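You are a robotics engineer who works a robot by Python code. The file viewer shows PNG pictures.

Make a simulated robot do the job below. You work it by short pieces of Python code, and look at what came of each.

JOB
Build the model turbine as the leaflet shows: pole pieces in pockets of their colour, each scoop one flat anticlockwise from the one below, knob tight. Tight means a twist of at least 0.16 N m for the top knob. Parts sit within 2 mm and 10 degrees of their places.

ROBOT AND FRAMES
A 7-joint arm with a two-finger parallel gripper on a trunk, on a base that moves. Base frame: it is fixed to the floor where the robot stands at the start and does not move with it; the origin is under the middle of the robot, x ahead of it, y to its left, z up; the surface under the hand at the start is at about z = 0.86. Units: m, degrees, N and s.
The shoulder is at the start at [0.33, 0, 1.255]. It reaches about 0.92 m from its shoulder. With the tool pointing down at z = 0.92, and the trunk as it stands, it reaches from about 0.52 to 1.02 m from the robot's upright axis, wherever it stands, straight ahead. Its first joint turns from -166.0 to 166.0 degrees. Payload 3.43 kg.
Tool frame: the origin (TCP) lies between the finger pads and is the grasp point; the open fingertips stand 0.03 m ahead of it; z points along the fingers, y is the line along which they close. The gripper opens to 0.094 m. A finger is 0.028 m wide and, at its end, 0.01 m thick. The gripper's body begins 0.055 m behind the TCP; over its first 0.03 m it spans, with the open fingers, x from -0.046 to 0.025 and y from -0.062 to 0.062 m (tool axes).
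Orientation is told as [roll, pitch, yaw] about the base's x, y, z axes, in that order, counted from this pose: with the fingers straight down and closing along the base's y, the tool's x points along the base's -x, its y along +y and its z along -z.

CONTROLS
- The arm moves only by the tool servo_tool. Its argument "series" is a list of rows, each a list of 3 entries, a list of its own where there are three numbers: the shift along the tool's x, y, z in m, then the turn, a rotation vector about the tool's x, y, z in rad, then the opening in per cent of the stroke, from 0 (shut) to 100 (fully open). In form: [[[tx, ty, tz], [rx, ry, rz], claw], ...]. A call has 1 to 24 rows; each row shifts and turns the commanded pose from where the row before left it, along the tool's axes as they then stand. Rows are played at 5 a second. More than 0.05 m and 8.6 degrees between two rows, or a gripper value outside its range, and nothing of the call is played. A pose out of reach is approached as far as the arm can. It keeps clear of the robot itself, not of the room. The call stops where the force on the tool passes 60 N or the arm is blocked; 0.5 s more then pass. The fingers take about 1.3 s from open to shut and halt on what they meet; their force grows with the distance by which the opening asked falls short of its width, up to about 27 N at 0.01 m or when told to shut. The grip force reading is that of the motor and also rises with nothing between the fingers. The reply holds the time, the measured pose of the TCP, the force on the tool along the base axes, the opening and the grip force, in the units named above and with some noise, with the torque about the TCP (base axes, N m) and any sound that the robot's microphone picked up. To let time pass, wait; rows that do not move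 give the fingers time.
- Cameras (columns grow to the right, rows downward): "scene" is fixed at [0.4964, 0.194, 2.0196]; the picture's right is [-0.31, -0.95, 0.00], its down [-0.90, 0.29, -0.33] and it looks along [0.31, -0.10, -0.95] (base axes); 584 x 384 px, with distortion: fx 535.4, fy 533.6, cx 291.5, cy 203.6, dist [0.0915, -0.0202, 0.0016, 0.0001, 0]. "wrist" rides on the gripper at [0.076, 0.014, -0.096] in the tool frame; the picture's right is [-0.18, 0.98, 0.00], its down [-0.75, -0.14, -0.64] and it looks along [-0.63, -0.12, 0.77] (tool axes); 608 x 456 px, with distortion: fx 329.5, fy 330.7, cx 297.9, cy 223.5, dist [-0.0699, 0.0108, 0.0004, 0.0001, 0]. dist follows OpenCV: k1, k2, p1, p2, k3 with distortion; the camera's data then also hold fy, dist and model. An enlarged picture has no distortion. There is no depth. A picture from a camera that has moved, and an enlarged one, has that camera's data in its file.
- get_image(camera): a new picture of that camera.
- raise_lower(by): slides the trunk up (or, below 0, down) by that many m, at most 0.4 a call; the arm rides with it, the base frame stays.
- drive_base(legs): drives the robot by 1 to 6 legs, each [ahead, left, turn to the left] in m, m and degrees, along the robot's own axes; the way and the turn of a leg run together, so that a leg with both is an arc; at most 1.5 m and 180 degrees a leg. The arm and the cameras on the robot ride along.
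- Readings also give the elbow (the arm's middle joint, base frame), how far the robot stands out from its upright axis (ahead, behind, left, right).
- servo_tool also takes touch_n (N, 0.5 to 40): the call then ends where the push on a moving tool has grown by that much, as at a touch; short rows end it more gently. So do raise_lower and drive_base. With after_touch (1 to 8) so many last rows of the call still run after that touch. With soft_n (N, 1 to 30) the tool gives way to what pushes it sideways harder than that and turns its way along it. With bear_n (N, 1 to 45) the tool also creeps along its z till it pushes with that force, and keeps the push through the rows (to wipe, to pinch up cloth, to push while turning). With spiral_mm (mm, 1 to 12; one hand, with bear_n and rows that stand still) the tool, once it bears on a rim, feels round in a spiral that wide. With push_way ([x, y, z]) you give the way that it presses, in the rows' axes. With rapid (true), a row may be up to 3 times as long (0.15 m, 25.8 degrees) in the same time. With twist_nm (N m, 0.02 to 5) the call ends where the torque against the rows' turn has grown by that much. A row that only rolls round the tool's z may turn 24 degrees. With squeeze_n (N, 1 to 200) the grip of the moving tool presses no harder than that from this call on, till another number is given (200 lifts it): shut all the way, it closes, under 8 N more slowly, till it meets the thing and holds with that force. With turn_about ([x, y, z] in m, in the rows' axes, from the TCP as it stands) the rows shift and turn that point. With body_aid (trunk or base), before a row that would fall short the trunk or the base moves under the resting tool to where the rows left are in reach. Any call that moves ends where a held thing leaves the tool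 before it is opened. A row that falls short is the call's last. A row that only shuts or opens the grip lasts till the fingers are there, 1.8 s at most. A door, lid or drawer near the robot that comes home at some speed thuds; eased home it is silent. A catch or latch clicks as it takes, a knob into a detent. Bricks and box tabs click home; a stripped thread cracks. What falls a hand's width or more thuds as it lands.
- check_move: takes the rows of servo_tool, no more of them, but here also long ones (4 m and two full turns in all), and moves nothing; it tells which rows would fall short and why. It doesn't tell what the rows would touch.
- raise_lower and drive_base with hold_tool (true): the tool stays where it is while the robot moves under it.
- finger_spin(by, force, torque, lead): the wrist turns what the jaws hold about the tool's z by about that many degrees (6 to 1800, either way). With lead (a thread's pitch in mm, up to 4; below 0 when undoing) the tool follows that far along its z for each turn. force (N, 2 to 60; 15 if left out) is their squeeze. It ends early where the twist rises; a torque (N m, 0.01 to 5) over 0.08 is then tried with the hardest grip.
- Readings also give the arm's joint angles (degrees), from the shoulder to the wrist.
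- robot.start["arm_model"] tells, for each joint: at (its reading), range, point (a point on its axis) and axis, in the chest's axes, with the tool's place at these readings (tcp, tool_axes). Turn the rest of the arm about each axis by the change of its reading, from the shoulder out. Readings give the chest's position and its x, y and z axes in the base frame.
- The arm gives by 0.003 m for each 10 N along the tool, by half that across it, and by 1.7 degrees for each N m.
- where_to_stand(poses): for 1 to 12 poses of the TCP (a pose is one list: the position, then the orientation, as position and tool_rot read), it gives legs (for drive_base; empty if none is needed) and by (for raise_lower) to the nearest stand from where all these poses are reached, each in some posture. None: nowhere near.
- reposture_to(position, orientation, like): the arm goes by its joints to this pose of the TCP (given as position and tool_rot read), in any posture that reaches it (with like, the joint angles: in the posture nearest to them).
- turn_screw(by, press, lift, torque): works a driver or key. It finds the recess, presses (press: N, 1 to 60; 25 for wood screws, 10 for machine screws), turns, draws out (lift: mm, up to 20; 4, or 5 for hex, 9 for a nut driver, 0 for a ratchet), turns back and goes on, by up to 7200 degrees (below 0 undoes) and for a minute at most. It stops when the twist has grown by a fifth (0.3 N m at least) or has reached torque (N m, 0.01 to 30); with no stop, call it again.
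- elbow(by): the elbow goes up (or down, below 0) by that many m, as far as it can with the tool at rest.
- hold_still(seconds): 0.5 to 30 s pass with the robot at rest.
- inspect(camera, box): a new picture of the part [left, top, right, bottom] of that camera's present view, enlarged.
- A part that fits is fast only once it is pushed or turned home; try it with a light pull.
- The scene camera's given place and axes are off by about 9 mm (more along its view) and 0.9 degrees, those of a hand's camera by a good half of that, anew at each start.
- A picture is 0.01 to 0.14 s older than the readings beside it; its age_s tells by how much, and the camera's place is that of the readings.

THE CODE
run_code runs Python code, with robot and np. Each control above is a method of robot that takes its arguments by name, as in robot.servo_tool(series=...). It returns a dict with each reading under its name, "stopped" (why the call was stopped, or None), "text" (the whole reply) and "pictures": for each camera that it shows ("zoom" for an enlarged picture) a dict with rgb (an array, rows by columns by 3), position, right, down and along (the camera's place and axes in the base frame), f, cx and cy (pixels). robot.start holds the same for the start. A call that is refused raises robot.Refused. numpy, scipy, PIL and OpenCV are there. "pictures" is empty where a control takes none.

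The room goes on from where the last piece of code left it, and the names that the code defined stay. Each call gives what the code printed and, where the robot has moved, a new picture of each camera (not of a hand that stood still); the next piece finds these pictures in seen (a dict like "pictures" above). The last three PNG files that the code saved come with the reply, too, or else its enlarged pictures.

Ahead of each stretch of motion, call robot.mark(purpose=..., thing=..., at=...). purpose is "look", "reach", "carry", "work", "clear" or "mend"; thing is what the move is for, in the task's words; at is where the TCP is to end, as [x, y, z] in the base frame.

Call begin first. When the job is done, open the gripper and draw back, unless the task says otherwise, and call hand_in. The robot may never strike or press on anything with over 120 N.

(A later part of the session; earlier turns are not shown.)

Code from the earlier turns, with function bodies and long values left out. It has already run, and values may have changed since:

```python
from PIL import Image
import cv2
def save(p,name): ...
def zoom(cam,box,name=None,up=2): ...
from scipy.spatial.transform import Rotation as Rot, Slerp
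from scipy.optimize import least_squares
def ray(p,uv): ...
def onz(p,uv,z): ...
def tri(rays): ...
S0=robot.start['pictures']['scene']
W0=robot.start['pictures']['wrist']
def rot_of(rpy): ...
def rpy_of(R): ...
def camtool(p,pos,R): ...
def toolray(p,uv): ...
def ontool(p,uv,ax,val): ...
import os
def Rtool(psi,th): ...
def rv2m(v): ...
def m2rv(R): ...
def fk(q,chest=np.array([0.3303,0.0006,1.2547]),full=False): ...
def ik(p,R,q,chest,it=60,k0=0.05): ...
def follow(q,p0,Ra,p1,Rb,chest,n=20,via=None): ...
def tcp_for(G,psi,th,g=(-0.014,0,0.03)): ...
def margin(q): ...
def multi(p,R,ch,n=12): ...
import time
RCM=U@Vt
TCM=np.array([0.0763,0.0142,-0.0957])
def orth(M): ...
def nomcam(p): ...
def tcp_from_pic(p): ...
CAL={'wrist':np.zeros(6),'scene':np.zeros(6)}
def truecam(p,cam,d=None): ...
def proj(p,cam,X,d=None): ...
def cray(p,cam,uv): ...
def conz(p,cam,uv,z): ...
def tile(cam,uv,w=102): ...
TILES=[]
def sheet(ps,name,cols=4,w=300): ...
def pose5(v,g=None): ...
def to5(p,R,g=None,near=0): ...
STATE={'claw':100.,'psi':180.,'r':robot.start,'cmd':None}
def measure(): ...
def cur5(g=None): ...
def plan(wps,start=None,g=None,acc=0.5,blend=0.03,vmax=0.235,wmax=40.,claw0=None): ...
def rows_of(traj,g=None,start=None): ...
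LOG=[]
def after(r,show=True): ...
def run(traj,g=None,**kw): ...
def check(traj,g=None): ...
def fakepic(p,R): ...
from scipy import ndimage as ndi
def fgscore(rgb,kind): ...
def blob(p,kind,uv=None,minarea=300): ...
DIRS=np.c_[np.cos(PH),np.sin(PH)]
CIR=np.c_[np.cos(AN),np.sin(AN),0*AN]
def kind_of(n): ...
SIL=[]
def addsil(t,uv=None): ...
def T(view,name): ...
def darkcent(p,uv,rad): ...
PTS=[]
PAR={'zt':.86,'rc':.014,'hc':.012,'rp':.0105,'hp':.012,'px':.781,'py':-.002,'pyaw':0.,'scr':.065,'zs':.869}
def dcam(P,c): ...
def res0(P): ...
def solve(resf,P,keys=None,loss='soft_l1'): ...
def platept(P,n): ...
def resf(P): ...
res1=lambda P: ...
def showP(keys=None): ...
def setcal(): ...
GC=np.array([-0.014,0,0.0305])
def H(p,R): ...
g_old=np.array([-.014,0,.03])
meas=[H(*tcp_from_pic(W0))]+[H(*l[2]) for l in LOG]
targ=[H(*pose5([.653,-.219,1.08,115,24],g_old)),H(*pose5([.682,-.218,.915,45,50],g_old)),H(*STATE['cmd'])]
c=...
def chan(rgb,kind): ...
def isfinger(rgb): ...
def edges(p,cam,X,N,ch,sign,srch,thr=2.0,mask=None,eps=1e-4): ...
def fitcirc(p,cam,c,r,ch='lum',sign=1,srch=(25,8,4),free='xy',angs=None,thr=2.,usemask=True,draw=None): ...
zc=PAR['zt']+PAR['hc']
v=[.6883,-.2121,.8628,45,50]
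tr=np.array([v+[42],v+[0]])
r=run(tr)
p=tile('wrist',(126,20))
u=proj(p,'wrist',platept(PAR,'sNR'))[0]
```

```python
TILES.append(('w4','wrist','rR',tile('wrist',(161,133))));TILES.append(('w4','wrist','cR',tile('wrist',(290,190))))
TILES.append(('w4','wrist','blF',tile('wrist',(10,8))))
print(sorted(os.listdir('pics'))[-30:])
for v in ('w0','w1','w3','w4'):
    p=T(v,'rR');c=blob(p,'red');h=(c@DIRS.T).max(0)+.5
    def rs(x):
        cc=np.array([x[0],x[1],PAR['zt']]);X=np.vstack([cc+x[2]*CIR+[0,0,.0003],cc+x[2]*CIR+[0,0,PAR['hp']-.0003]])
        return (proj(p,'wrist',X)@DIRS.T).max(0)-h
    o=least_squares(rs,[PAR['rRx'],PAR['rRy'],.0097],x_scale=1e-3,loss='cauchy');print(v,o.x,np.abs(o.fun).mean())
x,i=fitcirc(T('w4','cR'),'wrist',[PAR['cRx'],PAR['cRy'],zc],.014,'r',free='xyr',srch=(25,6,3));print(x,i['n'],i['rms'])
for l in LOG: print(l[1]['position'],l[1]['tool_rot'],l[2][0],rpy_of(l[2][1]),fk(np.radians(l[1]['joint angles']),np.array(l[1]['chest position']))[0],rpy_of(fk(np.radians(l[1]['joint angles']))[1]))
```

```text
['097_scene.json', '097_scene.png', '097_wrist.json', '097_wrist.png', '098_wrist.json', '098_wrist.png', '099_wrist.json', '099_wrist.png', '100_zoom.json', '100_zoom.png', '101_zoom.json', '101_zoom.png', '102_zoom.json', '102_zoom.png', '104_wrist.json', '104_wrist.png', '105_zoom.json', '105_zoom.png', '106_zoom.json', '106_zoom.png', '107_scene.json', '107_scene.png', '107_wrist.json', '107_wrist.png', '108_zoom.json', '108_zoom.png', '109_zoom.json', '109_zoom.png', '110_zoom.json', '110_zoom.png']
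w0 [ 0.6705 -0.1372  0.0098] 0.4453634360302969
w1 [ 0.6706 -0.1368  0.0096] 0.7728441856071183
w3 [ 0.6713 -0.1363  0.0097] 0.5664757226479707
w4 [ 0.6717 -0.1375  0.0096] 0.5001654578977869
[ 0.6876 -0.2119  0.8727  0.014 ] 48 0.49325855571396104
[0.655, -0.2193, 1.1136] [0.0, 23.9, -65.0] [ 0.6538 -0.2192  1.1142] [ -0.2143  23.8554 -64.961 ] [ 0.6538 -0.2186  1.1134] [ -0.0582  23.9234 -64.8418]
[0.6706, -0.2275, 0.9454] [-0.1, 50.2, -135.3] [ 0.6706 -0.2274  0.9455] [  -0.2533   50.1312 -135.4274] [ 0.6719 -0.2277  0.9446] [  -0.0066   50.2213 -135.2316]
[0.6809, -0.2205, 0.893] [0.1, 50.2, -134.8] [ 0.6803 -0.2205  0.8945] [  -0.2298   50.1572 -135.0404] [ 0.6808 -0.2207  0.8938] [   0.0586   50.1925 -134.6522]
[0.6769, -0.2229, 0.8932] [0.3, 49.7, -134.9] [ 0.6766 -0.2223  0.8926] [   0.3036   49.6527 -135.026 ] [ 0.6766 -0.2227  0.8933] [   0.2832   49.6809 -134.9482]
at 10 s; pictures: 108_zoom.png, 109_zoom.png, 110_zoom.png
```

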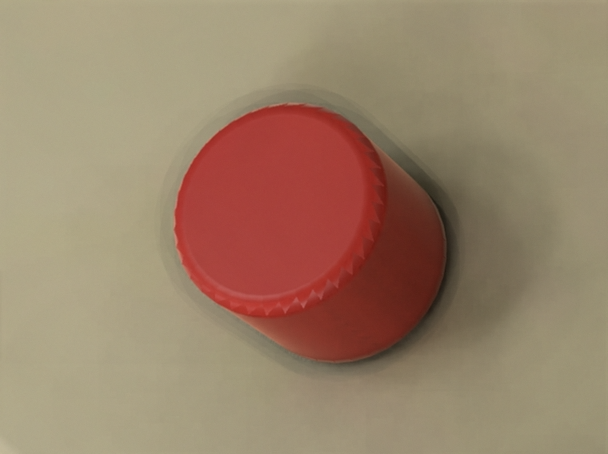

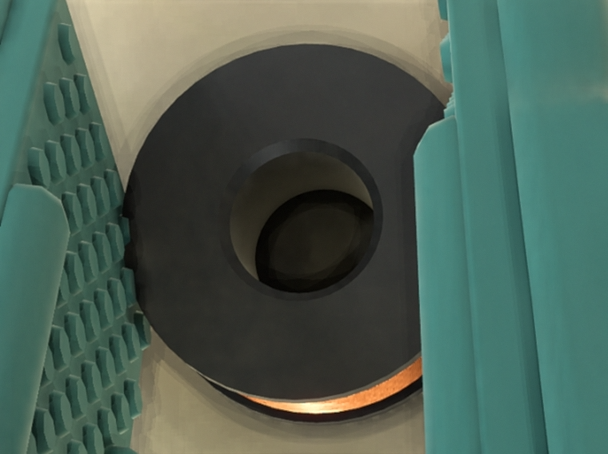

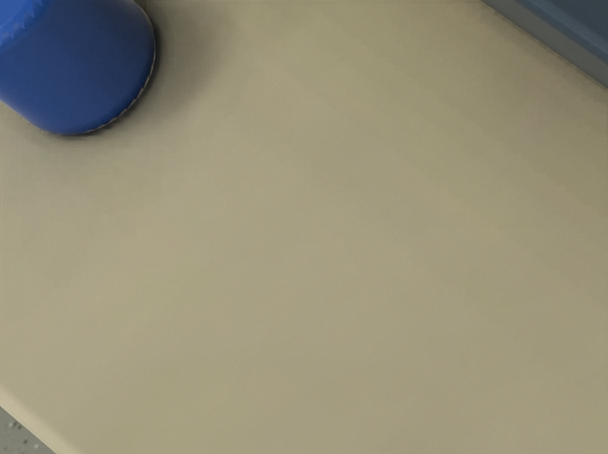

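```python
def boxpts(x,y,z,st=0.004):
    xs,ys,zs=[np.linspace(a,b,max(2,int(np.ceil((b-a)/st))+1)) for a,b in (x,y,z)]
    G=np.array(np.meshgrid(xs,ys,zs,indexing='ij')).reshape(3,-1).T
    m=(np.isin(G[:,0],x).astype(int)+np.isin(G[:,1],y)+np.isin(G[:,2],z))>=1
    return G[m]
def cylpts(a,b,r,st=0.008):
    a=np.array(a,float);b=np.array(b,float);d=b-a;L=np.linalg.norm(d);d/=L
    u=np.cross(d,[0.3,0.5,0.81]);u/=np.linalg.norm(u);v=np.cross(d,u)
    an=np.linspace(0,2*np.pi,max(8,int(2*np.pi*r/st)),endpoint=False)
    return np.vstack([a+d*s+r*(np.outer(np.cos(an),u)+np.outer(np.sin(an),v)) for s in np.linspace(0,L,max(2,int(L/st)+1))])
def campts():
    d=CAL['wrist'];return (boxpts((-.016,.016),(-.016,.016),(-.03,.003))@RCM.T)+TCM
BODY=np.vstack([boxpts((-.046,.025),(-.062,.062),(-.085,-.055),.005),boxpts((-.046,.025),(-.05,.05),(-.10,-.085),.008),cylpts((0,0,-.085),(0,0,-.24),.047)])
CAMP=np.vstack([campts(),cylpts((.09,.017,-.113),(.03,.005,-.125),.008,.005)])
def fingpts(w):
    out=[]
    for s in(1,-1):
        f=np.vstack([boxpts((-.014,.014),(w/2,w/2+.0105),(.008,.0305),.003),boxpts((-.014,.014),(w/2,w/2+.0155),(-.036,.008),.004),boxpts((-.017,.017),(w/2,w/2+.019),(-.055,-.036),.005)])
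        out.append(f*[1,s,1])
    return np.vstack(out)
p,(o,R),r=STATE['hand1']
im=cv2.resize(p['rgb'],None,fx=2,fy=2,interpolation=cv2.INTER_CUBIC)
for P_,col in((BODY,(255,0,0)),(CAMP,(0,0,255)),(fingpts(.0714),(255,255,0))):
    h=cv2.convexHull((proj(p,'scene',P_@R.T+o)*2).astype(np.int32)) 
    for q in proj(p,'scene',P_[::3]@R.T+o)*2: cv2.circle(im,(int(q[0]),int(q[1])),1,col,-1)
_,_,pts,_=fk(np.radians(r['joint angles']),np.array(r['chest position']),True)
for q in proj(p,'scene',pts)*2: cv2.circle(im,(int(q[0]),int(q[1])),6,(0,255,0),-1)
Image.fromarray(im).save('a.png')
p=zoom('scene',[400,150,584,320],'b.png')
```

```text
at 10 s; pictures: a.png, b.png
```

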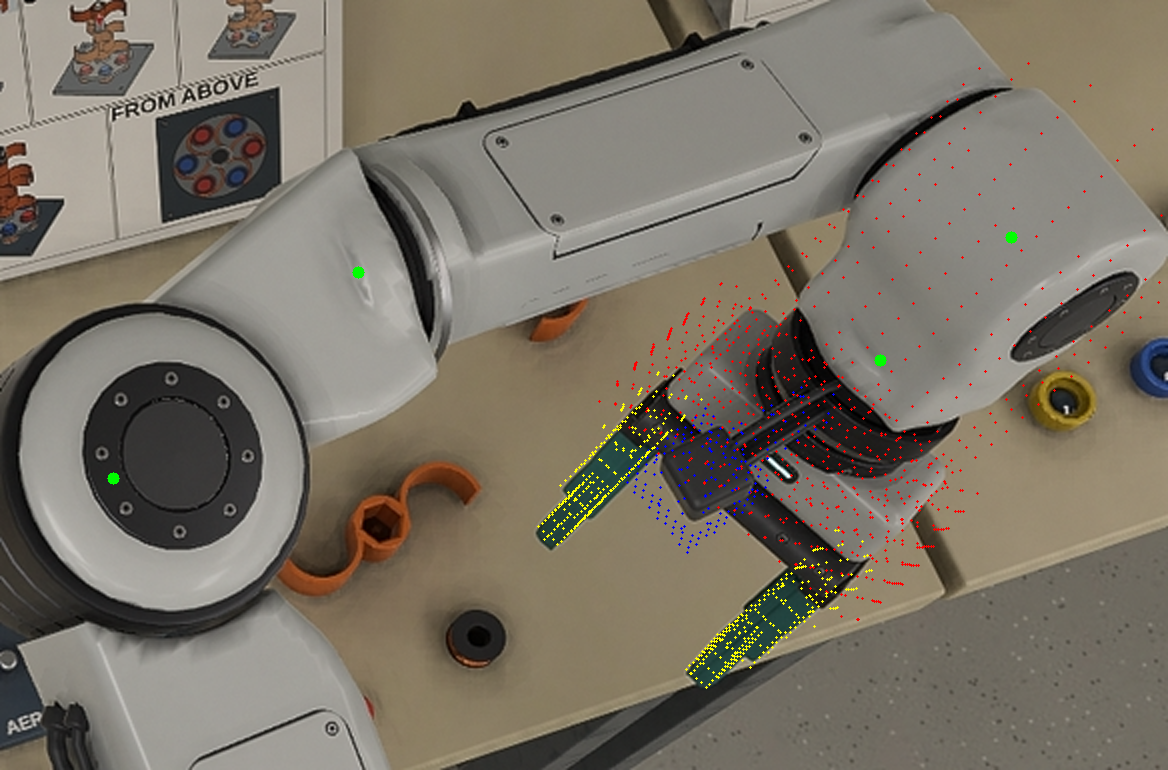

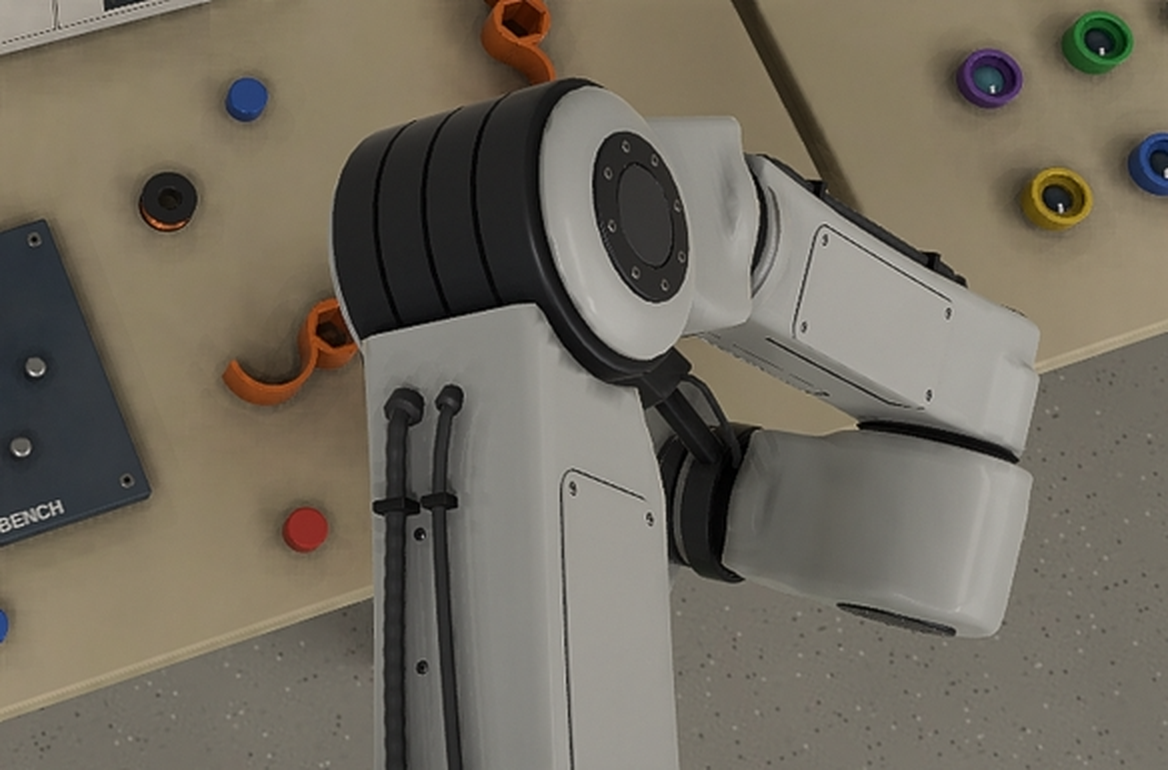

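```python
zt=PAR['zt']
print('leaflet',conz(S0,'scene',(409,143),zt),conz(S0,'scene',(235,189),zt),tri([cray(S0,'scene',(203,71)),cray(W0,'wrist',(586,372))]),conz(S0,'scene',(408,22),1.11))
print('right leaflet',conz(S0,'scene',(501,108),zt),'back edge',conz(S0,'scene',(75,146),zt),conz(S0,'scene',(453,37),zt),'front',conz(S0,'scene',(122,381),zt),conz(S0,'scene',(536,226),zt))
for k,uv,z in [('rotor',(151.5,273.5),.868),('b2',(205.5,157),.868),('bF',(283.7,263.3),.868),('s3',(156.2,198),.885),('sL',(230.3,254.2),.885),('sR',(415.3,221.5),.885),('sF',(427.5,63),.885),('knob',(504.5,195.5),.877)]: print(k,conz(S0,'scene',uv,z))
print(conz(W0,'wrist',(254.5,208),.885))
```

```text
leaflet [ 0.9504 -0.2504  0.8608] [0.9663 0.175  0.8608] (array([1.1142, 0.1672, 1.1235]), [np.float64(0.0009776530817103338), np.float64(0.0009776530817104975)]) [ 1.1042 -0.2561  1.11  ]
right leaflet [ 0.9678 -0.4915  0.8608] back edge [1.1881 0.5028 0.8608] [ 1.1913 -0.4643  0.8608] front [0.6345 0.5055 0.8608] [ 0.6734 -0.4362  0.8608]
rotor [0.8298 0.4005 0.868 ]
b2 [1.0626 0.2187 0.868 ]
bF [0.7617 0.1214 0.868 ]
s3 [0.9905 0.3491 0.885 ]
sL [0.8131 0.2263 0.885 ]
sR [ 0.7584 -0.1824  0.885 ]
sF [ 1.1278 -0.3639  0.885 ]
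knob [ 0.7565 -0.3952  0.877 ]
[ 0.879  -0.3357  0.885 ]
at 10 s; pictures: none, as the robot has not moved
```

```python
def pegxy(a): return platept(PAR,'p%d'%a)[:2]
OBS={}  # name -> list of (x,y,r,ztop)
for k in ('cM','cF','c1','c2','c3'): OBS[k]=[(PAR[k+'x'],PAR[k+'y'],.014,zt+.012)]
for k in ('rR','rL','rM','blF','blM','blL'): OBS[k]=[(PAR[k+'x'],PAR[k+'y'],.01,zt+.0125)]
OBS.update(bF=[(.7617,.1214,.011,zt+.008)],b2=[(1.0626,.2187,.011,zt+.008)],knob=[(.7565,-.3952,.015,zt+.02)],rotor=[(.8298,.4005,.06,zt+.018),(.8298,.4005,.011,zt+.16)])
for k,xy in dict(s3=(.9905,.3491),sL=(.8131,.2263),sR=(.7584,-.1824),sF=(1.1278,-.3639),sM=(.879,-.3357)).items(): OBS[k]=[(*xy,.06,zt+.026)]
OBS['shaft']=[(PAR['px'],PAR['py'],.004,1.059),(PAR['px'],PAR['py'],.011,.878)]
for a in (30,90,150,-150,-90,-30): OBS['peg%d'%a]=[(*pegxy(a),.0045,.883)]
def sdf_all(X):
    d={}
    for k,L in OBS.items():
        m=1
        for c in L:
            a=np.hypot(X[:,0]-c[0],X[:,1]-c[1])-c[2];b=X[:,2]-c[3]
            if len(c)>4: b=np.maximum(b,c[4]-X[:,2])
            m=min(m,(np.hypot(np.maximum(a,0),np.maximum(b,0))+np.minimum(np.maximum(a,b),0)).min())
        d[k]=m
    def box(q): return (np.linalg.norm(np.maximum(q,0),axis=1)+np.minimum(q.max(1),0)).min()
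    d['table']=box(np.c_[.63-X[:,0],X[:,2]-zt])
    d['plate']=box(np.c_[np.abs(X[:,0]-PAR['px'])-.075,np.abs(X[:,1]-PAR['py'])-.075,X[:,2]-.8728])
    xf=.9504+(X[:,1]+.25)*.037+(X[:,2]-zt)*.563
    d['leaflet']=box(np.c_[(xf-X[:,0])*.87,X[:,1]-.177,-.258-X[:,1],X[:,2]-1.125])
    d['leafletR']=box(np.c_[(.96+(X[:,2]-zt)*.5-X[:,0])*.87,X[:,1]+.49,X[:,2]-1.15])
    d['wall']=1.19-X[:,0].max()
    return d
def armpts(q,ch):
    p,R,pts,ax=fk(q,ch,True)
    w=pts[5]+ax[5]*np.dot(pts[4]-pts[5],ax[5])
    wo=pts[5]+(w-pts[5])*1.1
    return np.vstack([cylpts(pts[1],pts[3],.06,.025),cylpts(pts[3]-ax[3]*.065,pts[3]+ax[3]*.065,.06,.025),cylpts(pts[4],w,.045,.02),cylpts(pts[5]-(w-pts[5])*.6,pts[5]+(w-pts[5])*1.5,.047,.02)])
def clear(traj,g=None,skip=(),held=None,w=None,q=None,ch=None,start=None,thr=.03,sub=2):
    q=np.radians(STATE['r']['joint angles']) if q is None else q;ch=np.array(STATE['r']['chest position']) if ch is None else ch
    v0=np.r_[cur5(g) if start is None else start,traj[0][5]];best={};emax=0;mm=999
    full=[]
    for a,b in zip(np.vstack([v0,traj[:-1]]),traj):
        for t in np.linspace(0,1,sub+1)[1:]: full.append(a+(b-a)*t)
    for n,v in enumerate(full):
        p,R=pose5(v,g);ww=max(v[5]*.00094,w or 0)
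        q,e=ik(p,R,q,ch,it=11,k0=.03);emax=max(emax,e);mm=min(mm,margin(q))
        parts={'fing':fingpts(ww)@R.T+p,'body':BODY@R.T+p,'cam':CAMP@R.T+p,'arm':armpts(q,ch)}
        if held is not None: parts['held']=held(v)
        for pn,X in parts.items():
            for k,d in sdf_all(X).items():
                if k in skip: continue
                if d<best.get((pn,k),(9,))[0]: best[(pn,k)]=(d,n//sub)
    print('clear:',', '.join('%s-%s %.1f@%d'%(a,b,d*1000,n) for (a,b),(d,n) in sorted(best.items(),key=lambda t:t[1][0]) if d<thr),'| ik err %.4f margin %.0f'%(emax,mm),np.degrees(q).round(0))
    return q
def fuse():
    r=STATE['r'];pc,Rc_=tcp_from_pic(STATE['pic']);pr,Rr=np.array(r['position']),rot_of(r['tool_rot'])
    ca=np.array(r['chest axes']).T;pf,Rf=fk(np.radians(r['joint angles']),np.zeros(3));pf=ca@pf+np.array(r['chest position']);Rf=ca@Rf
    p=.4*pc+.4*pr+.2*pf;R=Rot.from_matrix([Rc_,Rr,Rf]).mean([.3,.4,.3]).as_matrix()
    return p,R
_measure=measure
def measure():
    _measure();STATE['pose']=fuse();return STATE['pose']
measure();print(cur5())
# coil in tool frame
def held_circle(p,zguess,r,ch='r',sign=1,c0=None,free='xy',**k):
    """centre of a level circle in the tool frame, from one wrist picture"""
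    o,R=tcp_from_pic(p);G=o+R@GC
    c=np.array([G[0],G[1],G[2]+zguess]) if c0 is None else o+R@c0
    x,i=fitcirc(p,'wrist',c,r,ch,sign,free=free,**k);return R.T@(x[:3]-o),x[3],i
g,rr,i=held_circle(T('w4','cR'),zc-cur5()[2],.014,free='xyz',srch=(25,8,3));print(g,rr,i['n'],i['rms'],Rtool(0,50)@(g-GC))
c=cur5();pg=pegxy(-30)
tr=plan([dict(v=[c[0],c[1],.93,45,50],claw=0),dict(v=[pg[0]-.005,pg[1]-.05,.925,80,50],blend=.04),dict(v=[pg[0],pg[1],.893,85,50],speed=.12)])
print(len(tr));clear(tr,w=.027);check(tr)
```

```text
[ 0.6868 -0.2127  0.8626 44.822  49.6782]
[-0.0054  0.0002  0.0246] 0.014 48 0.4935304276484651 [ 0.001  -0.0002  0.0104]
11
clear: fing-sR -1.9@0, fing-table 7.0@0, fing-shaft 9.1@10, fing-peg-30 13.5@10, fing-plate 20.2@10, fing-peg-90 20.7@9 | ik err 0.0000 margin 15 [-12.  94. 126.  79. -77. -99.  27.]
check: every row is in reach
at 10 s; pictures: scene, wrist
```

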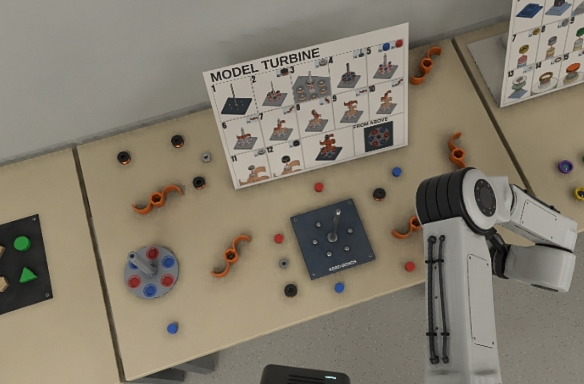

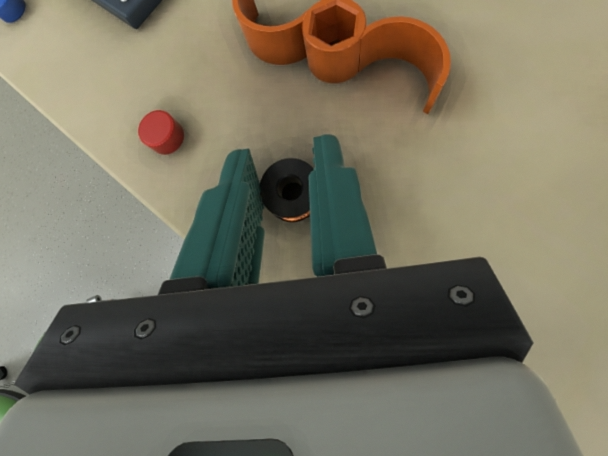

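```python
def upt(th): return Rtool(0,th).T@np.array([0,0,1.])
TH=49.8
gp=g-0.012*upt(TH)
c=cur5(gp);print(c)
robot.mark(purpose='carry',thing='coil 1',at=pose5([*pg,.8728,85,TH],gp)[0].round(3).tolist())
tr=plan([dict(v=[c[0],c[1],.93,45,TH],claw=0),dict(v=[pg[0]-.005,pg[1]-.05,.925,80,TH],blend=.04),dict(v=[pg[0],pg[1],.890,85,TH],speed=.10)],g=gp)
r=run(tr,g=gp)
p=tile('wrist',(290,150),260);save(p,'a.png')
```

```text
[ 0.6877 -0.2121  0.861  44.822  49.6782]
t 12.5 stop None G [ 0.818  -0.0194  0.8904 84.9761 49.8354] F [0.6, 0.7, 0.1] T [-0.01, 0.02, -0.01] w 0.0266 ff 27.2 q [-10.1, 96.4, 130.9, 79.2, -81.4, -95.5, 26.3] chest [0.3302, 0.0002, 1.2538]
   >> ["joints allow a turn about the tool's z of: [140.0, -200.0]"]
   err mm/deg [-0.54  0.3  -1.18 -0.02  0.04] rows 11
at 13 s; pictures: scene, wrist, a.png
```

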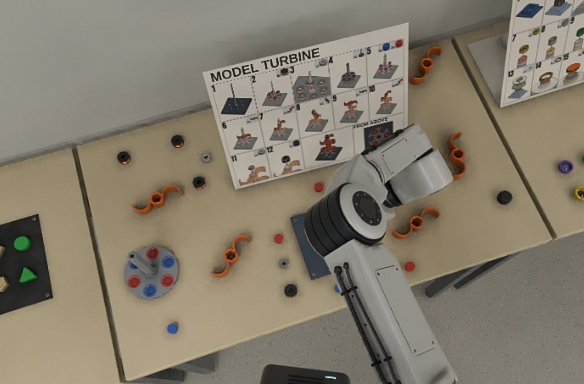

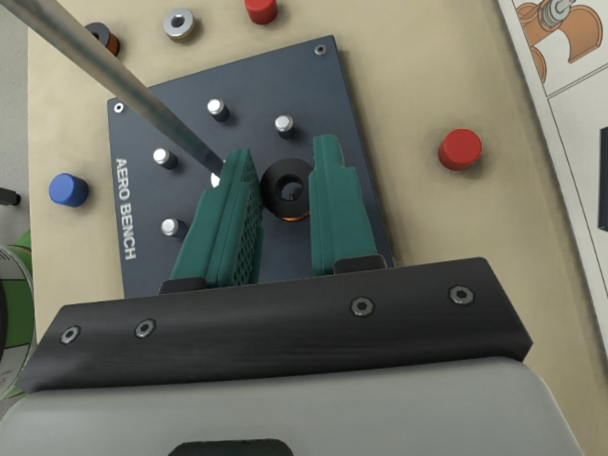

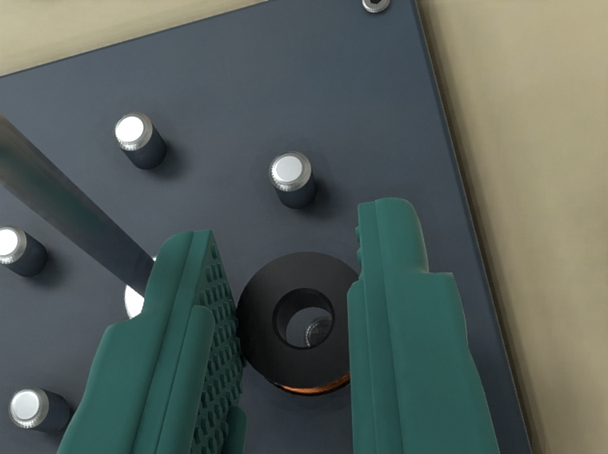

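```python
def wtile(X,w=102):
    uv=proj(STATE['pic'],'wrist',X)[0];return tile('wrist',uv,w)
def crop(im,uv,w):
    im=np.pad(im,((w,w),(w,w),(0,0)));u,v=int(uv[0])+w,int(uv[1])+w;return im[v-int(w*.75):v+int(w*.75),u-w:u+w]
def meas_feat(p,n,cam='wrist',rpegtop=.003):
    X=platept(PAR,n);d=p['rgb'].copy()
    if n[0]=='p':
        x,i=fitcirc(p,cam,X,rpegtop,'lum',-1,srch=(14,5,3),free='xy',draw=None)
        x,i=fitcirc(p,cam,x[:3],rpegtop,'lum',-1,srch=(6,3),free='xyr',draw=d)
        uv=proj(p,cam,x[:3])[0];return uv,x,i,crop(d,uv,70)
    else:
        u=proj(p,cam,X)[0];o,_=truecam(p,cam);rad=.0027*p['f']/np.linalg.norm(X-o)
        a=cv2.GaussianBlur(chan(p['rgb'],'lum'),(0,0),rad*.25)-cv2.GaussianBlur(chan(p['rgb'],'lum'),(0,0),rad*.7)
        ys,xs=np.mgrid[:a.shape[0],:a.shape[1]];a[np.hypot(xs-u[0],ys-u[1])>rad*1.0]=1e9
        k=np.unravel_index(a.argmin(),a.shape);uv=darkcent(p,(k[1],k[0]),rad*.8)
        cv2.circle(d,(int(round(uv[0])),int(round(uv[1]))),2,(0,255,0),-1)
        return uv,np.r_[conz(p,cam,uv,X[2]),0],dict(n=99,rms=0),crop(d,uv,70)
ims=[];NEW=[]
for n in ('p30','p90','p150','p-150','sFL','sNL'):
    p=wtile(platept(PAR,n));TILES.append(('w5','wrist',n,p))
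    uv,x,i,im=meas_feat(p,n);ims.append(im);print(n,(x[:2]-platept(PAR,n)[:2])*1000,x[3],i['n'],i['rms']);NEW.append(('w5','wrist',n,p,uv))
sheet(ims,'a.png',cols=3,w=400)
for k in('rM','blF'):
    TILES.append(('w5','wrist',k,wtile([PAR[k+'x'],PAR[k+'y'],zt+.006])));addsil(TILES[-1])
TILES.append(('w5','wrist','bF',wtile([.7617,.1214,.865])))
TILES.append(('w5','wrist','held',tile('wrist',(290,190))));save(TILES[-1][3],'b.png')
g2,rr,i=held_circle(T('w5','held'),0,.014,ch='lum',sign=0,c0=g,free='xyz',srch=(8,3),thr=.6);print(g2,g,i['n'],i['rms'])
```

```text
p30 [-0.5343 -0.0894] 0.0028853957835902316 26 0.6096371028797244
p90 [0.4067 1.5822] 0.003247547267211282 34 0.6609574067628297
p150 [0.5355 0.9457] 0.0032602995524620877 20 0.8408184931562376
p-150 [0.428  1.3681] 0.003331838806909529 27 0.7221632703928159
sFL [0.9742 0.5293] 0.0 99 0
sNL [1.9788 0.6819] 0.0 99 0
[-0.0052  0.0002  0.0243] [-0.0054  0.0002  0.0246] 47 0.533447881094606
at 13 s; pictures: a.png, b.png
```

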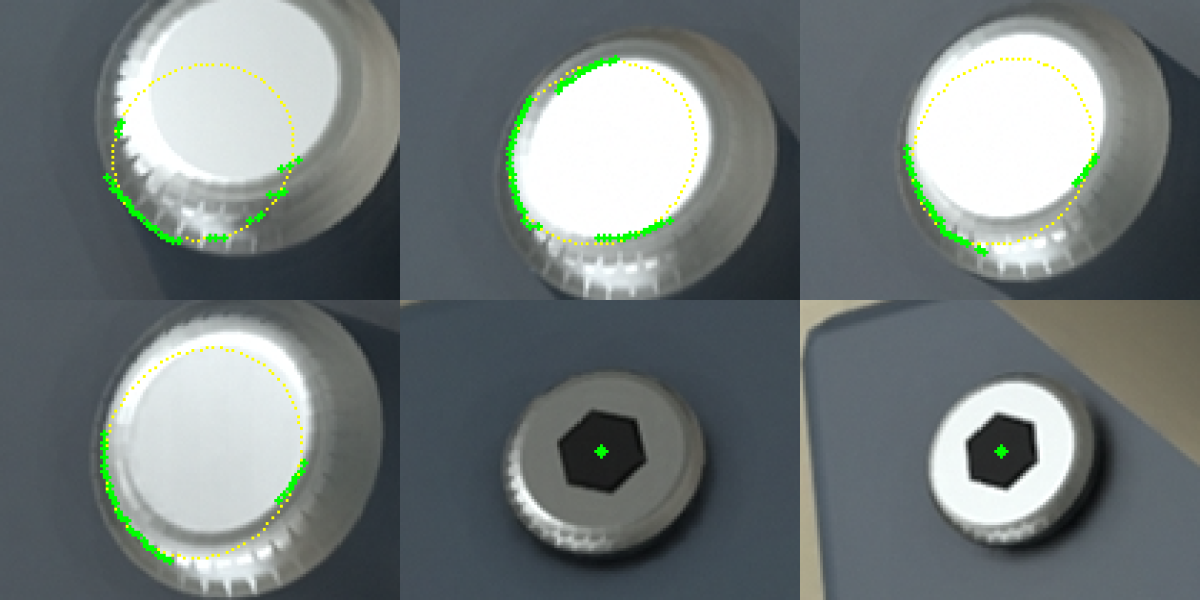

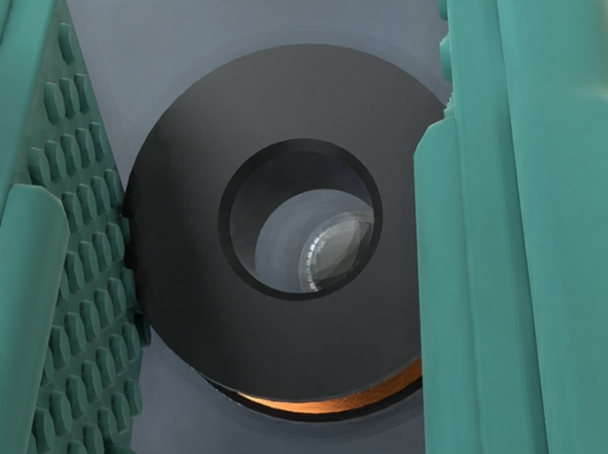

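```python
def chan(rgb,kind):
    a=rgb.astype(np.float32)
    if kind=='lum': return a.sum(2)/3
    if kind=='r': return a[...,0]
    if kind=='rg': return a[...,0]-a[...,1]
    if kind=='br': return a[...,2]-a[...,0]
    if kind=='rb': return a[...,0]-a[...,2]
    if kind=='b': return a[...,2]
    if kind=='brn': return 300*(a[...,2]-a[...,0])/(a[...,2]+a[...,0]+10)
    if kind=='rgn': return 300*(a[...,0]-a[...,1])/(a[...,1]+a[...,0]+10)
    if kind=='logr': return 60*np.log(a[...,0]+10)
    if kind=='pegr': return 60*np.log(np.clip(a[...,0],0,np.median(a[...,0])*1.7)+10)
PAR['zpeg']=.8812
def meas_peg(p,n,cam='wrist',sr=25):
    X=platept(PAR,n);d=p['rgb'].copy();o,_=truecam(p,cam);sc=p['f']/np.linalg.norm(X-o)*1e-3
    x,i=fitcirc(p,cam,X,.0045,'pegr',-1,srch=(max(9,2.2*sc),max(4,.7*sc)),free='xy',thr=.8)
    x,i=fitcirc(p,cam,x[:3],.0045,'pegr',-1,srch=(max(3,.5*sc),2.5),free='xyr',draw=d,thr=.8)
    uv=proj(p,cam,x[:3])[0];return uv,x,i,crop(d,uv,int(8*sc))
PTS[:]=[x for x in PTS if x[2][0]!='p']+[x for x in NEW if x[2][0]=='s']
ims=[]
for view,cam,p,names in [('w0','wrist',T('w0','plate'),('p-150','p150','p90','p-90','p-30')),('s2','scene',T('s2','plate'),('p30','p90','p150','p-150','p-90')),('w1','wrist',T('w1','scrB'),('p-90',))]+[('w5','wrist',T('w5',n),(n,)) for n in('p30','p90','p150','p-150')]:
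    for n in names:
        uv,x,i,im=meas_peg(p,n,cam);ims.append(im);print(view,n,(x[:2]-platept(PAR,n)[:2])*1000,round(x[3],5),i['n'],round(i['rms'],2));PTS.append((view,cam,n,p,uv))
sheet(ims,'a.png',cols=5,w=240)
```

```text
w0 p-150 [0.533  0.4849] 0.00503 90 0.21
w0 p150 [0.5399 0.6341] 0.00503 90 0.25
w0 p90 [0.663  0.7768] 0.00505 90 0.2
w0 p-90 [0.6826 0.4651] 0.00506 84 0.3
w0 p-30 [0.7954 0.5621] 0.00506 81 0.3
s2 p30 [ 0.4954 -0.0878] 0.00489 90 0.12
s2 p90 [ 0.4526 -0.1109] 0.00489 90 0.11
s2 p150 [ 0.3823 -0.1401] 0.00486 90 0.14
s2 p-150 [ 0.3459 -0.1497] 0.00482 90 0.16
s2 p-90 [ 0.5063 -0.282 ] 0.00493 90 0.1
w1 p-90 [0.3342 0.268 ] 0.00476 47 0.53
w5 p30 [0.9998 1.5554] 0.00474 51 0.49
w5 p90 [0.9377 1.4089] 0.00458 47 0.62
w5 p150 [0.9452 1.5821] 0.00471 40 0.56
w5 p-150 [0.8509 1.6056] 0.00479 50 0.51
at 13 s; pictures: a.png
```

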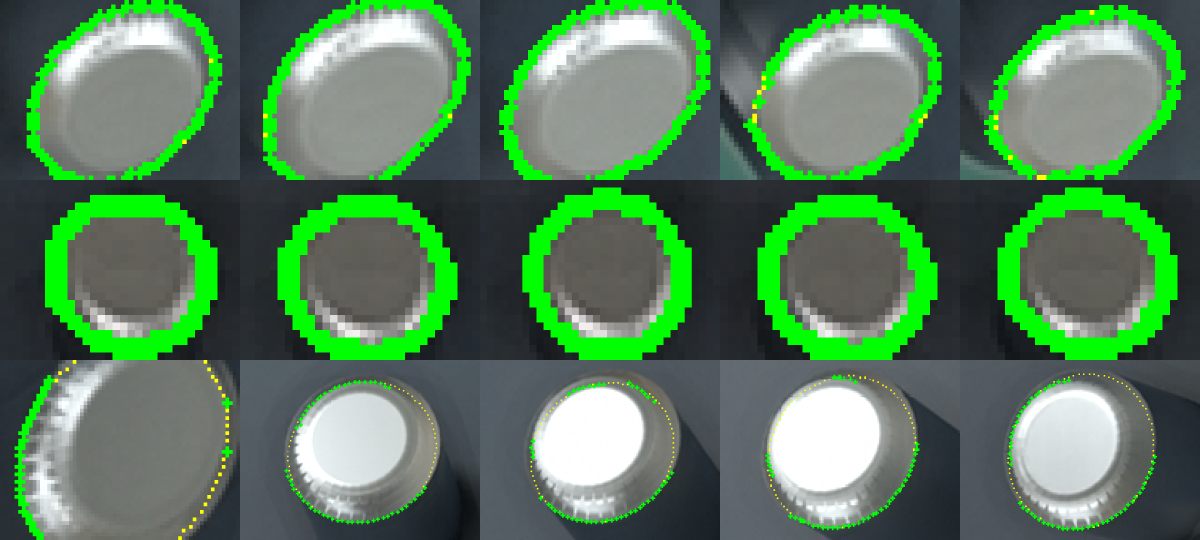

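```python
def meas_peg(p,n,cam='wrist',X=None):
    X=platept(PAR,n) if X is None else X;d=p['rgb'].copy();o,_=truecam(p,cam);sc=p['f']/np.linalg.norm(X-o)*1e-3
    x,i=fitcirc(p,cam,X,.0048,'brn',1,srch=(max(9,2.5*sc),max(4,.7*sc)),free='xy',thr=.8)
    x,i=fitcirc(p,cam,x[:3],.0048,'brn',1,srch=(max(3,.5*sc),3),free='xyr',draw=d,thr=.8)
    uv=proj(p,cam,x[:3])[0];return uv,x,i,crop(d,uv,int(8*sc))
PTS[:]=[x for x in PTS if not(x[2][0]=='p' and x[0] in('w5','w1'))]
ims=[]
for view,cam,p,names in [('w1','wrist',T('w1','scrB'),('p-90',))]+[('w5','wrist',T('w5',n),(n,)) for n in('p30','p90','p150','p-150')]:
    for n in names:
        uv,x,i,im=meas_peg(p,n,cam);ims.append(im);print(view,n,(x[:2]-platept(PAR,n)[:2])*1000,round(x[3],5),i['n'],round(i['rms'],2));PTS.append((view,cam,n,p,uv))
sheet(ims,'a.png',cols=5,w=240)
p=T('w3','scr');PTS.append(('w3','wrist','sNR',p,darkcent(p,(300,37),22)))
for v,k in(('w3','cR'),('w3','rR'),('w4','rR')): addsil((v,'wrist',k,T(v,k)))
# per-view pose: start from the fused pose
VP={'w0':None,'w1':0,'w2':1,'w3':2,'w4':3,'w5':4}
def fuse2(r,pic):
    s=dict(STATE);STATE['r']=r;STATE['pic']=pic;o=fuse();STATE.update(s);return o
VPOSE={v:fuse2(robot.start if i is None else LOG[i][1],[t[3] for t in TILES if t[0]==v][0]) for v,i in VP.items()}
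def setview(p,pose):
    p['_n']=(pose[0]+pose[1]@TCM,pose[1]@RCM)
def vpose(P,v):
    p,R=VPOSE[v];d=np.array([P.get(v+'_%d'%i,0.) for i in range(6)]);return p+d[:3],rv2m(d[3:])@R
for v in VPOSE:
    for i in range(6): PAR[v+'_%d'%i]=0.
SIGV=np.r_[[.00035]*3,[np.radians(.07)]*3]
def res2(P):
    vp={v:vpose(P,v) for v in VPOSE}
    for L in(SIL,PTS):
        for x in L:
            if x[0] in vp: setview(x[3],vp[x[0]])
    return np.r_[res0(P),resf(P),np.concatenate([np.array([P[v+'_%d'%i] for i in range(6)])/SIGV for v in VPOSE])]
t0=time.time();s,sd=solve(res2,PAR,loss='soft_l1');setcal();print(time.time()-t0)
showP([k for k in PAR if '_' not in k])
for v in VPOSE: print(v,np.array([PAR[v+'_%d'%i] for i in range(6)])/SIGV)
res2(PAR)
for view,cam,n,p,uv in PTS: print(view,n,(proj(p,cam,platept(PAR,n))[0]-uv).round(1),end='; ')
```

```text
w1 p-90 [0.5529 0.5311] 0.00509 90 0.16
w5 p30 [1.0872 1.8174] 0.00502 90 0.28
w5 p90 [1.0117 1.8572] 0.00502 87 0.33
w5 p150 [0.8761 1.8755] 0.005 83 0.42
w5 p-150 [0.7926 1.8321] 0.00502 84 0.29
18.760191679000854
zt 0.8592±0.0008; rc 0.0140±0.0001; hc 0.0118±0.0003; rp 0.0098±0.0000; hp 0.0127±0.0001; px 0.7846±0.0004; py 0.0027±0.0005; pyaw 0.0012±0.0019; scr 0.0650±0.0001; zs 0.8724±0.0008; cRx 0.6880±0.0003; cRy -0.2121±0.0004; cMx 0.8496±0.0004; cMy -0.1348±0.0005; cFx 0.7014±0.0005; cFy 0.1270±0.0006; rRx 0.6709±0.0003; rRy -0.1362±0.0003; rLx 0.8206±0.0006; rLy 0.1166±0.0006; blFx 0.6745±0.0004; blFy 0.0253±0.0004; blMx 0.8892±0.0004; blMy -0.1931±0.0006; c1x 1.1237±0.0013; c1y 0.4021±0.0013; c2x 1.1267±0.0011; c2y 0.2726±0.0012; c3x 1.0074±0.0009; c3y 0.2514±0.0010; blLx 0.7035±0.0010; blLy 0.3880±0.0009; rMx 0.9095±0.0005; rMy -0.0088±0.0006; wrist0 0.0048±0.0002; wrist1 0.0020±0.0004; wrist2 -0.0028±0.0008; wrist3 -0.0055±0.0012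; wrist4 0.0016±0.0011; wrist5 -0.0061±0.0019; scene0 0.0136±0.0019; scene1 -0.0085±0.0019; scene2 -0.0003±0.0016; scene3 0.0066±0.0015; scene4 -0.0090±0.0016; scene5 0.0044±0.0018; rpeg 0.0410±0.0001; zpeg 0.8813±0.0008; ztop 1.0590±0.0008; fdy 0.0006±0.0002; fw 0.0138±0.0002; fz 0.0303±0.0006
w0 [ 0.0316  0.59    0.0122  1.2857  0.0968 -0.7953]
w1 [-0.6029 -0.2728 -0.4695 -0.0931  0.912   0.1852]
w2 [ 0.3546  0.7616 -1.3929 -0.2947  0.1008 -0.6913]
w3 [  0.5919  -7.297   27.1005 -38.2196  -0.5826   7.773 ]
w4 [-1.6029 -0.081   0.4912  0.132   0.0894  0.2669]
w5 [ 0.5491  0.2541 -0.2271  0.2791  0.4657  0.0428]
w0 sNR [ 0.1 -0.1]; w0 sFL [-0.2 -0.1]; w0 sNL [-0.  -0.3]; w1 sNR [ 0.3 -0. ]; w1 sFR [0.2 0.1]; w2 sNR [0.1 0.3]; s2 sFL [ 0.1 -0.1]; s2 sFR [-0.1  0. ]; s2 sNR [0.  0.1]; s2 sNL [ 0. -0.]; s2 top [ 0.3 -0.3]; w0 top [-0.3  0.2]; w5 sFL [-0.5  0.1]; w5 sNL [-0.1 -0.1]; w0 p-150 [0.3 0.1]; w0 p150 [ 0.3 -0.1]; w0 p90 [0.1 0.1]; w0 p-90 [0.2 0.3]; w0 p-30 [0.1 0.5]; s2 p30 [ 0.2 -0. ]; s2 p90 [0.1 0.2]; s2 p150 [0.2 0.2]; s2 p-150 [ 0.3 -0. ]; s2 p-90 [0.2 0.2]; w1 p-90 [ 0.1 -0. ]; w5 p30 [0. 0.]; w5 p90 [ 0.1 -0.1]; w5 p150 [ 0.2 -0.1]; w5 p-150 [0.3 0.2]; w3 sNR [-0.7  0.2];
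at 13 s; pictures: a.png
```

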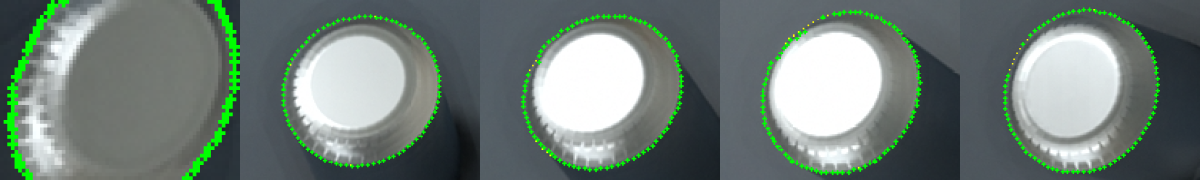

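```python
SIL[:]=[x for x in SIL if not(x[0]=='w3' and x[2]=='cR')]
for i in range(6): PAR['w3_%d'%i]=0.
res2(PAR)
p=T('w3','cR');setview(p,vpose(PAR,'w3'))
for v in('w2','w3'):
    p=T(v,'cR');x,i=fitcirc(p,'wrist',[PAR['cRx'],PAR['cRy'],PAR['zt']+.012],.014,'r',free='xyz',srch=(25,6,3));print(x,i['n'])
    PTS.append((v,'wrist','T:cR',p,proj(p,'wrist',x[:3])[0]))
_pp2=platept
def platept(P,n):
    if n[:2]=='T:': return np.array([P[n[2:]+'x'],P[n[2:]+'y'],P['zt']+P['hc']])
    return _pp2(P,n)
s,sd=solve(res2,PAR,loss='soft_l1');setcal();res2(PAR)
showP([k for k in PAR if '_' not in k])
for v in VPOSE: print(v,np.array([PAR[v+'_%d'%i] for i in range(6)])/SIGV)
pose=vpose(PAR,'w5');p=T('w5','held');setview(p,pose)
x,i=fitcirc(p,'wrist',pose[0]+pose[1]@g2,.014,'brn',1,free='xyz',srch=(10,4,3),thr=.5);print(x,i['n'],i['rms'],pegxy(-30))
x,i=fitcirc(p,'wrist',pose[0]+pose[1]@g2,.014,'lum',0,free='xyz',srch=(10,4,3),thr=.5);print(x,i['n'],i['rms'])
for r_ in(.0053,.0063):
    y,i=fitcirc(p,'wrist',x[:3],r_,'lum',0,free='xyr',srch=(5,4,3),thr=.3);print(y,i['n'],i['rms'])
d=p['rgb'].copy()
for r_,z in((.005,PAR['zpeg']),(.0033,PAR['zpeg']+.0017)):
    for q in proj(p,'wrist',np.r_[pegxy(-30),z]+r_*CIR): cv2.circle(d,(int(round(q[0])),int(round(q[1]))),0,(255,255,0),-1)
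Image.fromarray(d[100:340,180:440]).resize((1040,960),Image.LANCZOS).save('a.png')
```

```text
[ 0.688  -0.212   0.8708  0.014 ] 75
[ 0.6885 -0.2121  0.8715  0.014 ] 73
zt 0.8595±0.0008; rc 0.0141±0.0001; hc 0.0117±0.0003; rp 0.0098±0.0000; hp 0.0125±0.0001; px 0.7845±0.0004; py 0.0023±0.0005; pyaw 0.0014±0.0018; scr 0.0650±0.0001; zs 0.8726±0.0008; cRx 0.6881±0.0003; cRy -0.2123±0.0003; cMx 0.8496±0.0004; cMy -0.1351±0.0005; cFx 0.7014±0.0005; cFy 0.1264±0.0005; rRx 0.6711±0.0003; rRy -0.1366±0.0003; rLx 0.8205±0.0005; rLy 0.1161±0.0006; blFx 0.6746±0.0004; blFy 0.0248±0.0004; blMx 0.8891±0.0004; blMy -0.1934±0.0005; c1x 1.1232±0.0012; c1y 0.4015±0.0012; c2x 1.1262±0.0011; c2y 0.2720±0.0011; c3x 1.0071±0.0009; c3y 0.2508±0.0009; blLx 0.7034±0.0009; blLy 0.3872±0.0008; rMx 0.9093±0.0005; rMy -0.0092±0.0006; wrist0 0.0048±0.0002; wrist1 0.0022±0.0004; wrist2 -0.0026±0.0008; wrist3 -0.0053±0.0011; wrist4 0.0014±0.0011; wrist5 -0.0061±0.0017; scene0 0.0142±0.0019; scene1 -0.0089±0.0018; scene2 0.0004±0.0015; scene3 0.0064±0.0014; scene4 -0.0091±0.0016; scene5 0.0041±0.0017; rpeg 0.0410±0.0001; zpeg 0.8815±0.0008; ztop 1.0592±0.0008; fdy 0.0005±0.0002; fw 0.0137±0.0002; fz 0.0298±0.0006
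w0 [ 0.0398  0.3925  0.0433  1.0963  0.1447 -0.4789]
w1 [-0.3816 -0.3966 -0.2528 -0.1114  0.6647  0.5374]
w2 [ 1.269   0.3591  0.121  -1.2094 -0.0012 -0.3987]
w3 [-0.4434 -0.3387 -0.4708 -0.286   0.0947  0.5121]
w4 [-0.6468  0.1729  0.1924  0.0726  0.0547  0.1631]
w5 [ 0.5336 -0.1599  0.3306  0.5339  0.3336  0.1604]
[ 0.818  -0.0181  0.8988  0.014 ] 40 0.4859893706017976 [ 0.8201 -0.0182]
[ 0.8182 -0.019   0.9012  0.014 ] 47 0.5661035232382414
[ 0.8183 -0.0191  0.9012  0.0055] 87 0.21178708154784934
[ 0.8182 -0.0189  0.9012  0.0063] 90 0.09163732958826958
at 13 s; pictures: a.png
```

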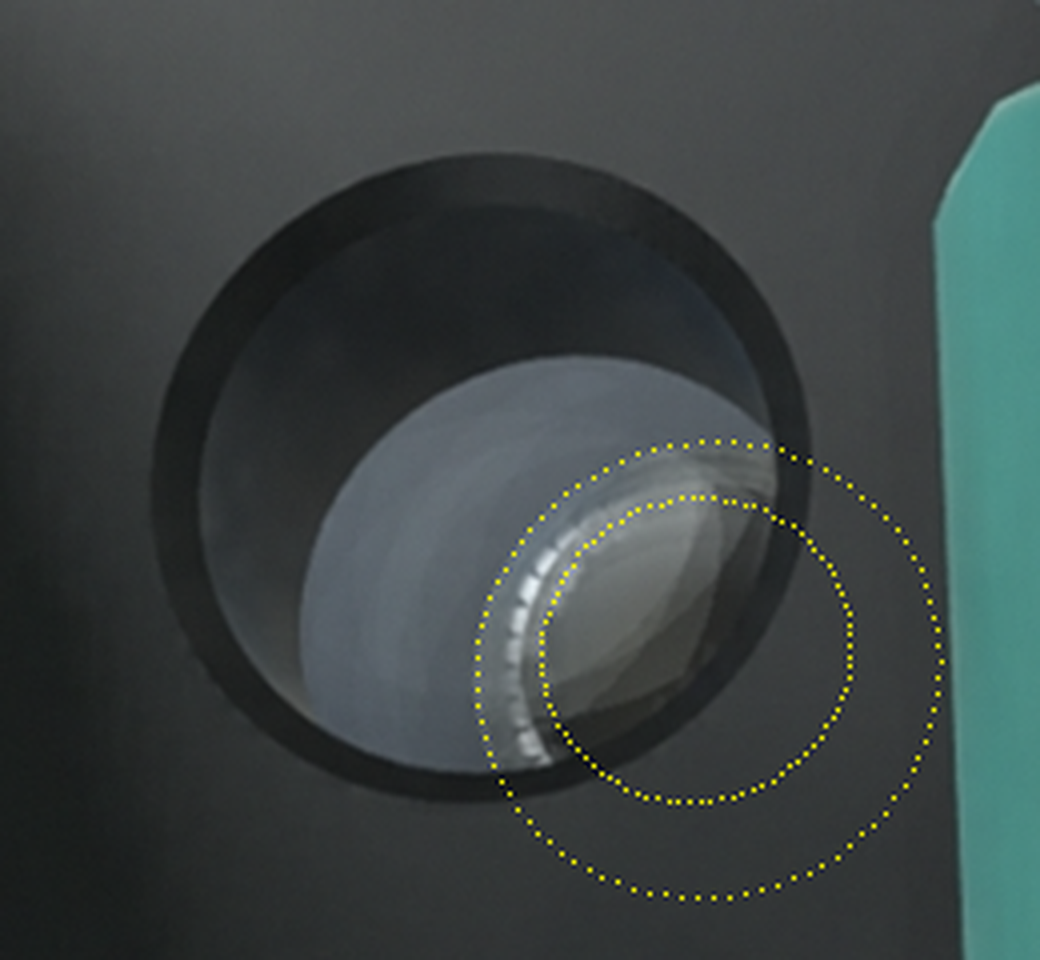

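```python
STATE['pose']=pose
gtop=pose[1].T@(np.array([.8182,-.0189,.9012])-pose[0]);gp=gtop-.012*upt(TH)
c=cur5(gp);print(c,gp)
zpl=PAR['zt']+.012
pg=pegxy(-30)
tr=plan([dict(v=[*pg,.8865,c[3],c[4]],speed=.025,blend=.002),dict(v=[*pg,zpl-.0008,c[3],c[4]],speed=.025)],g=gp)
print(tr)
r=run(tr,g=gp,touch_n=6)
p=tile('wrist',(290,190));save(p,'a.png')
```

```text
[ 0.8182 -0.0189  0.8892 84.9873 49.8705] [-0.0147  0.      0.0318]
[[ 0.82   -0.0182  0.8851 84.9873 49.8705  0.    ]
 [ 0.8201 -0.0182  0.8802 84.9873 49.8705  0.    ]
 [ 0.8201 -0.0182  0.8752 84.9873 49.8705  0.    ]
 [ 0.8201 -0.0182  0.8707 84.9873 49.8705  0.    ]]
t 14.1 stop stopped in row 4: the force on the tool changed by as much as was asked; the commanded pose now lies on the row's line, as far along as the tool got G [ 0.8201 -0.0194  0.8744 84.9741 50.017 ] F [-1.3, 1.8, 1.9] T [0.09, 0.08, 0.03] w 0.0266 ff 27.1 q [-9.5, 94.2, 131.4, 76.9, -80.3, -95.0, 26.6] chest [0.3301, 0.0002, 1.2538]
   >> ["joints allow a turn about the tool's z of: [140.0, -200.0]", "stopped in row 4: the force on the tool changed by as much as was asked; the commanded pose now lies on the row's line, as far along as the tool got"]
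   err mm/deg [ 0.1  -0.7   2.36 -0.01  0.15] rows 4
at 14 s; pictures: scene, wrist, a.png
```

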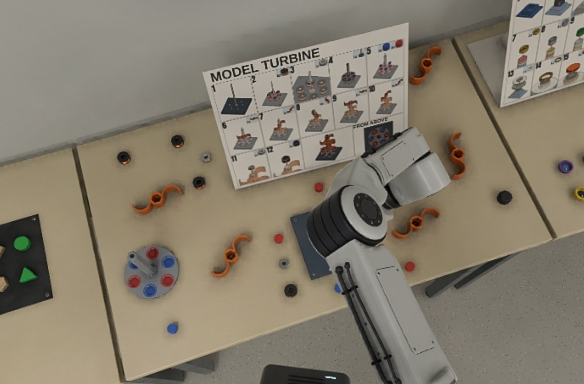

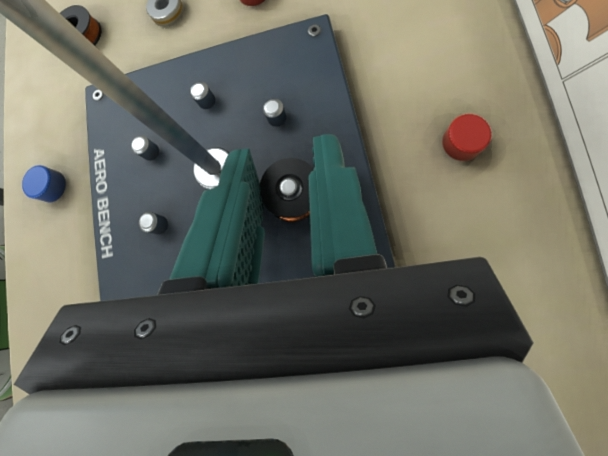

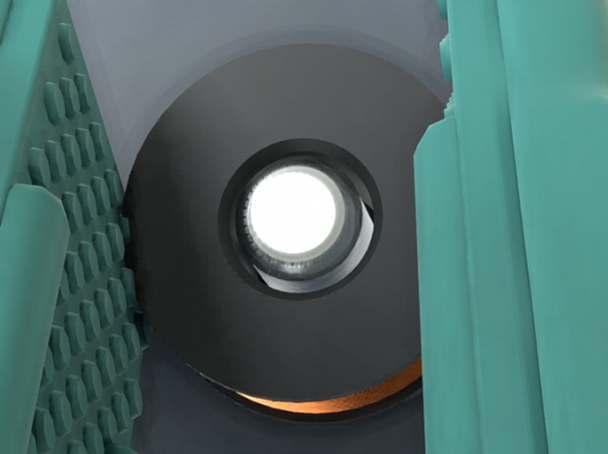

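```python
c=cur5(gp)
tr=np.array([[c[0]-.0002,c[1]+.0003,c[2]-.0025,c[3],c[4],0]])
r=run(tr,g=gp)
print(cur5(gp))
p=tile('wrist',(290,190));save(p,'a.png')
```

```text
t 14.5 stop None G [ 0.8192 -0.0199  0.8743 85.1395 50.1027] F [-3.4, 2.4, 7.9] T [0.14, 0.09, 0.09] w 0.0266 ff 26.6 q [-9.3, 94.1, 131.4, 76.6, -80.3, -95.2, 26.7] chest [0.3298, 0.0004, 1.254]
   >> ["joints allow a turn about the tool's z of: [140.0, -200.0]"]
   err mm/deg [-0.72 -0.79  2.43  0.17  0.09] rows 1
[ 0.8192 -0.0193  0.873  85.1395 50.1027]
at 15 s; pictures: scene, wrist, a.png
```

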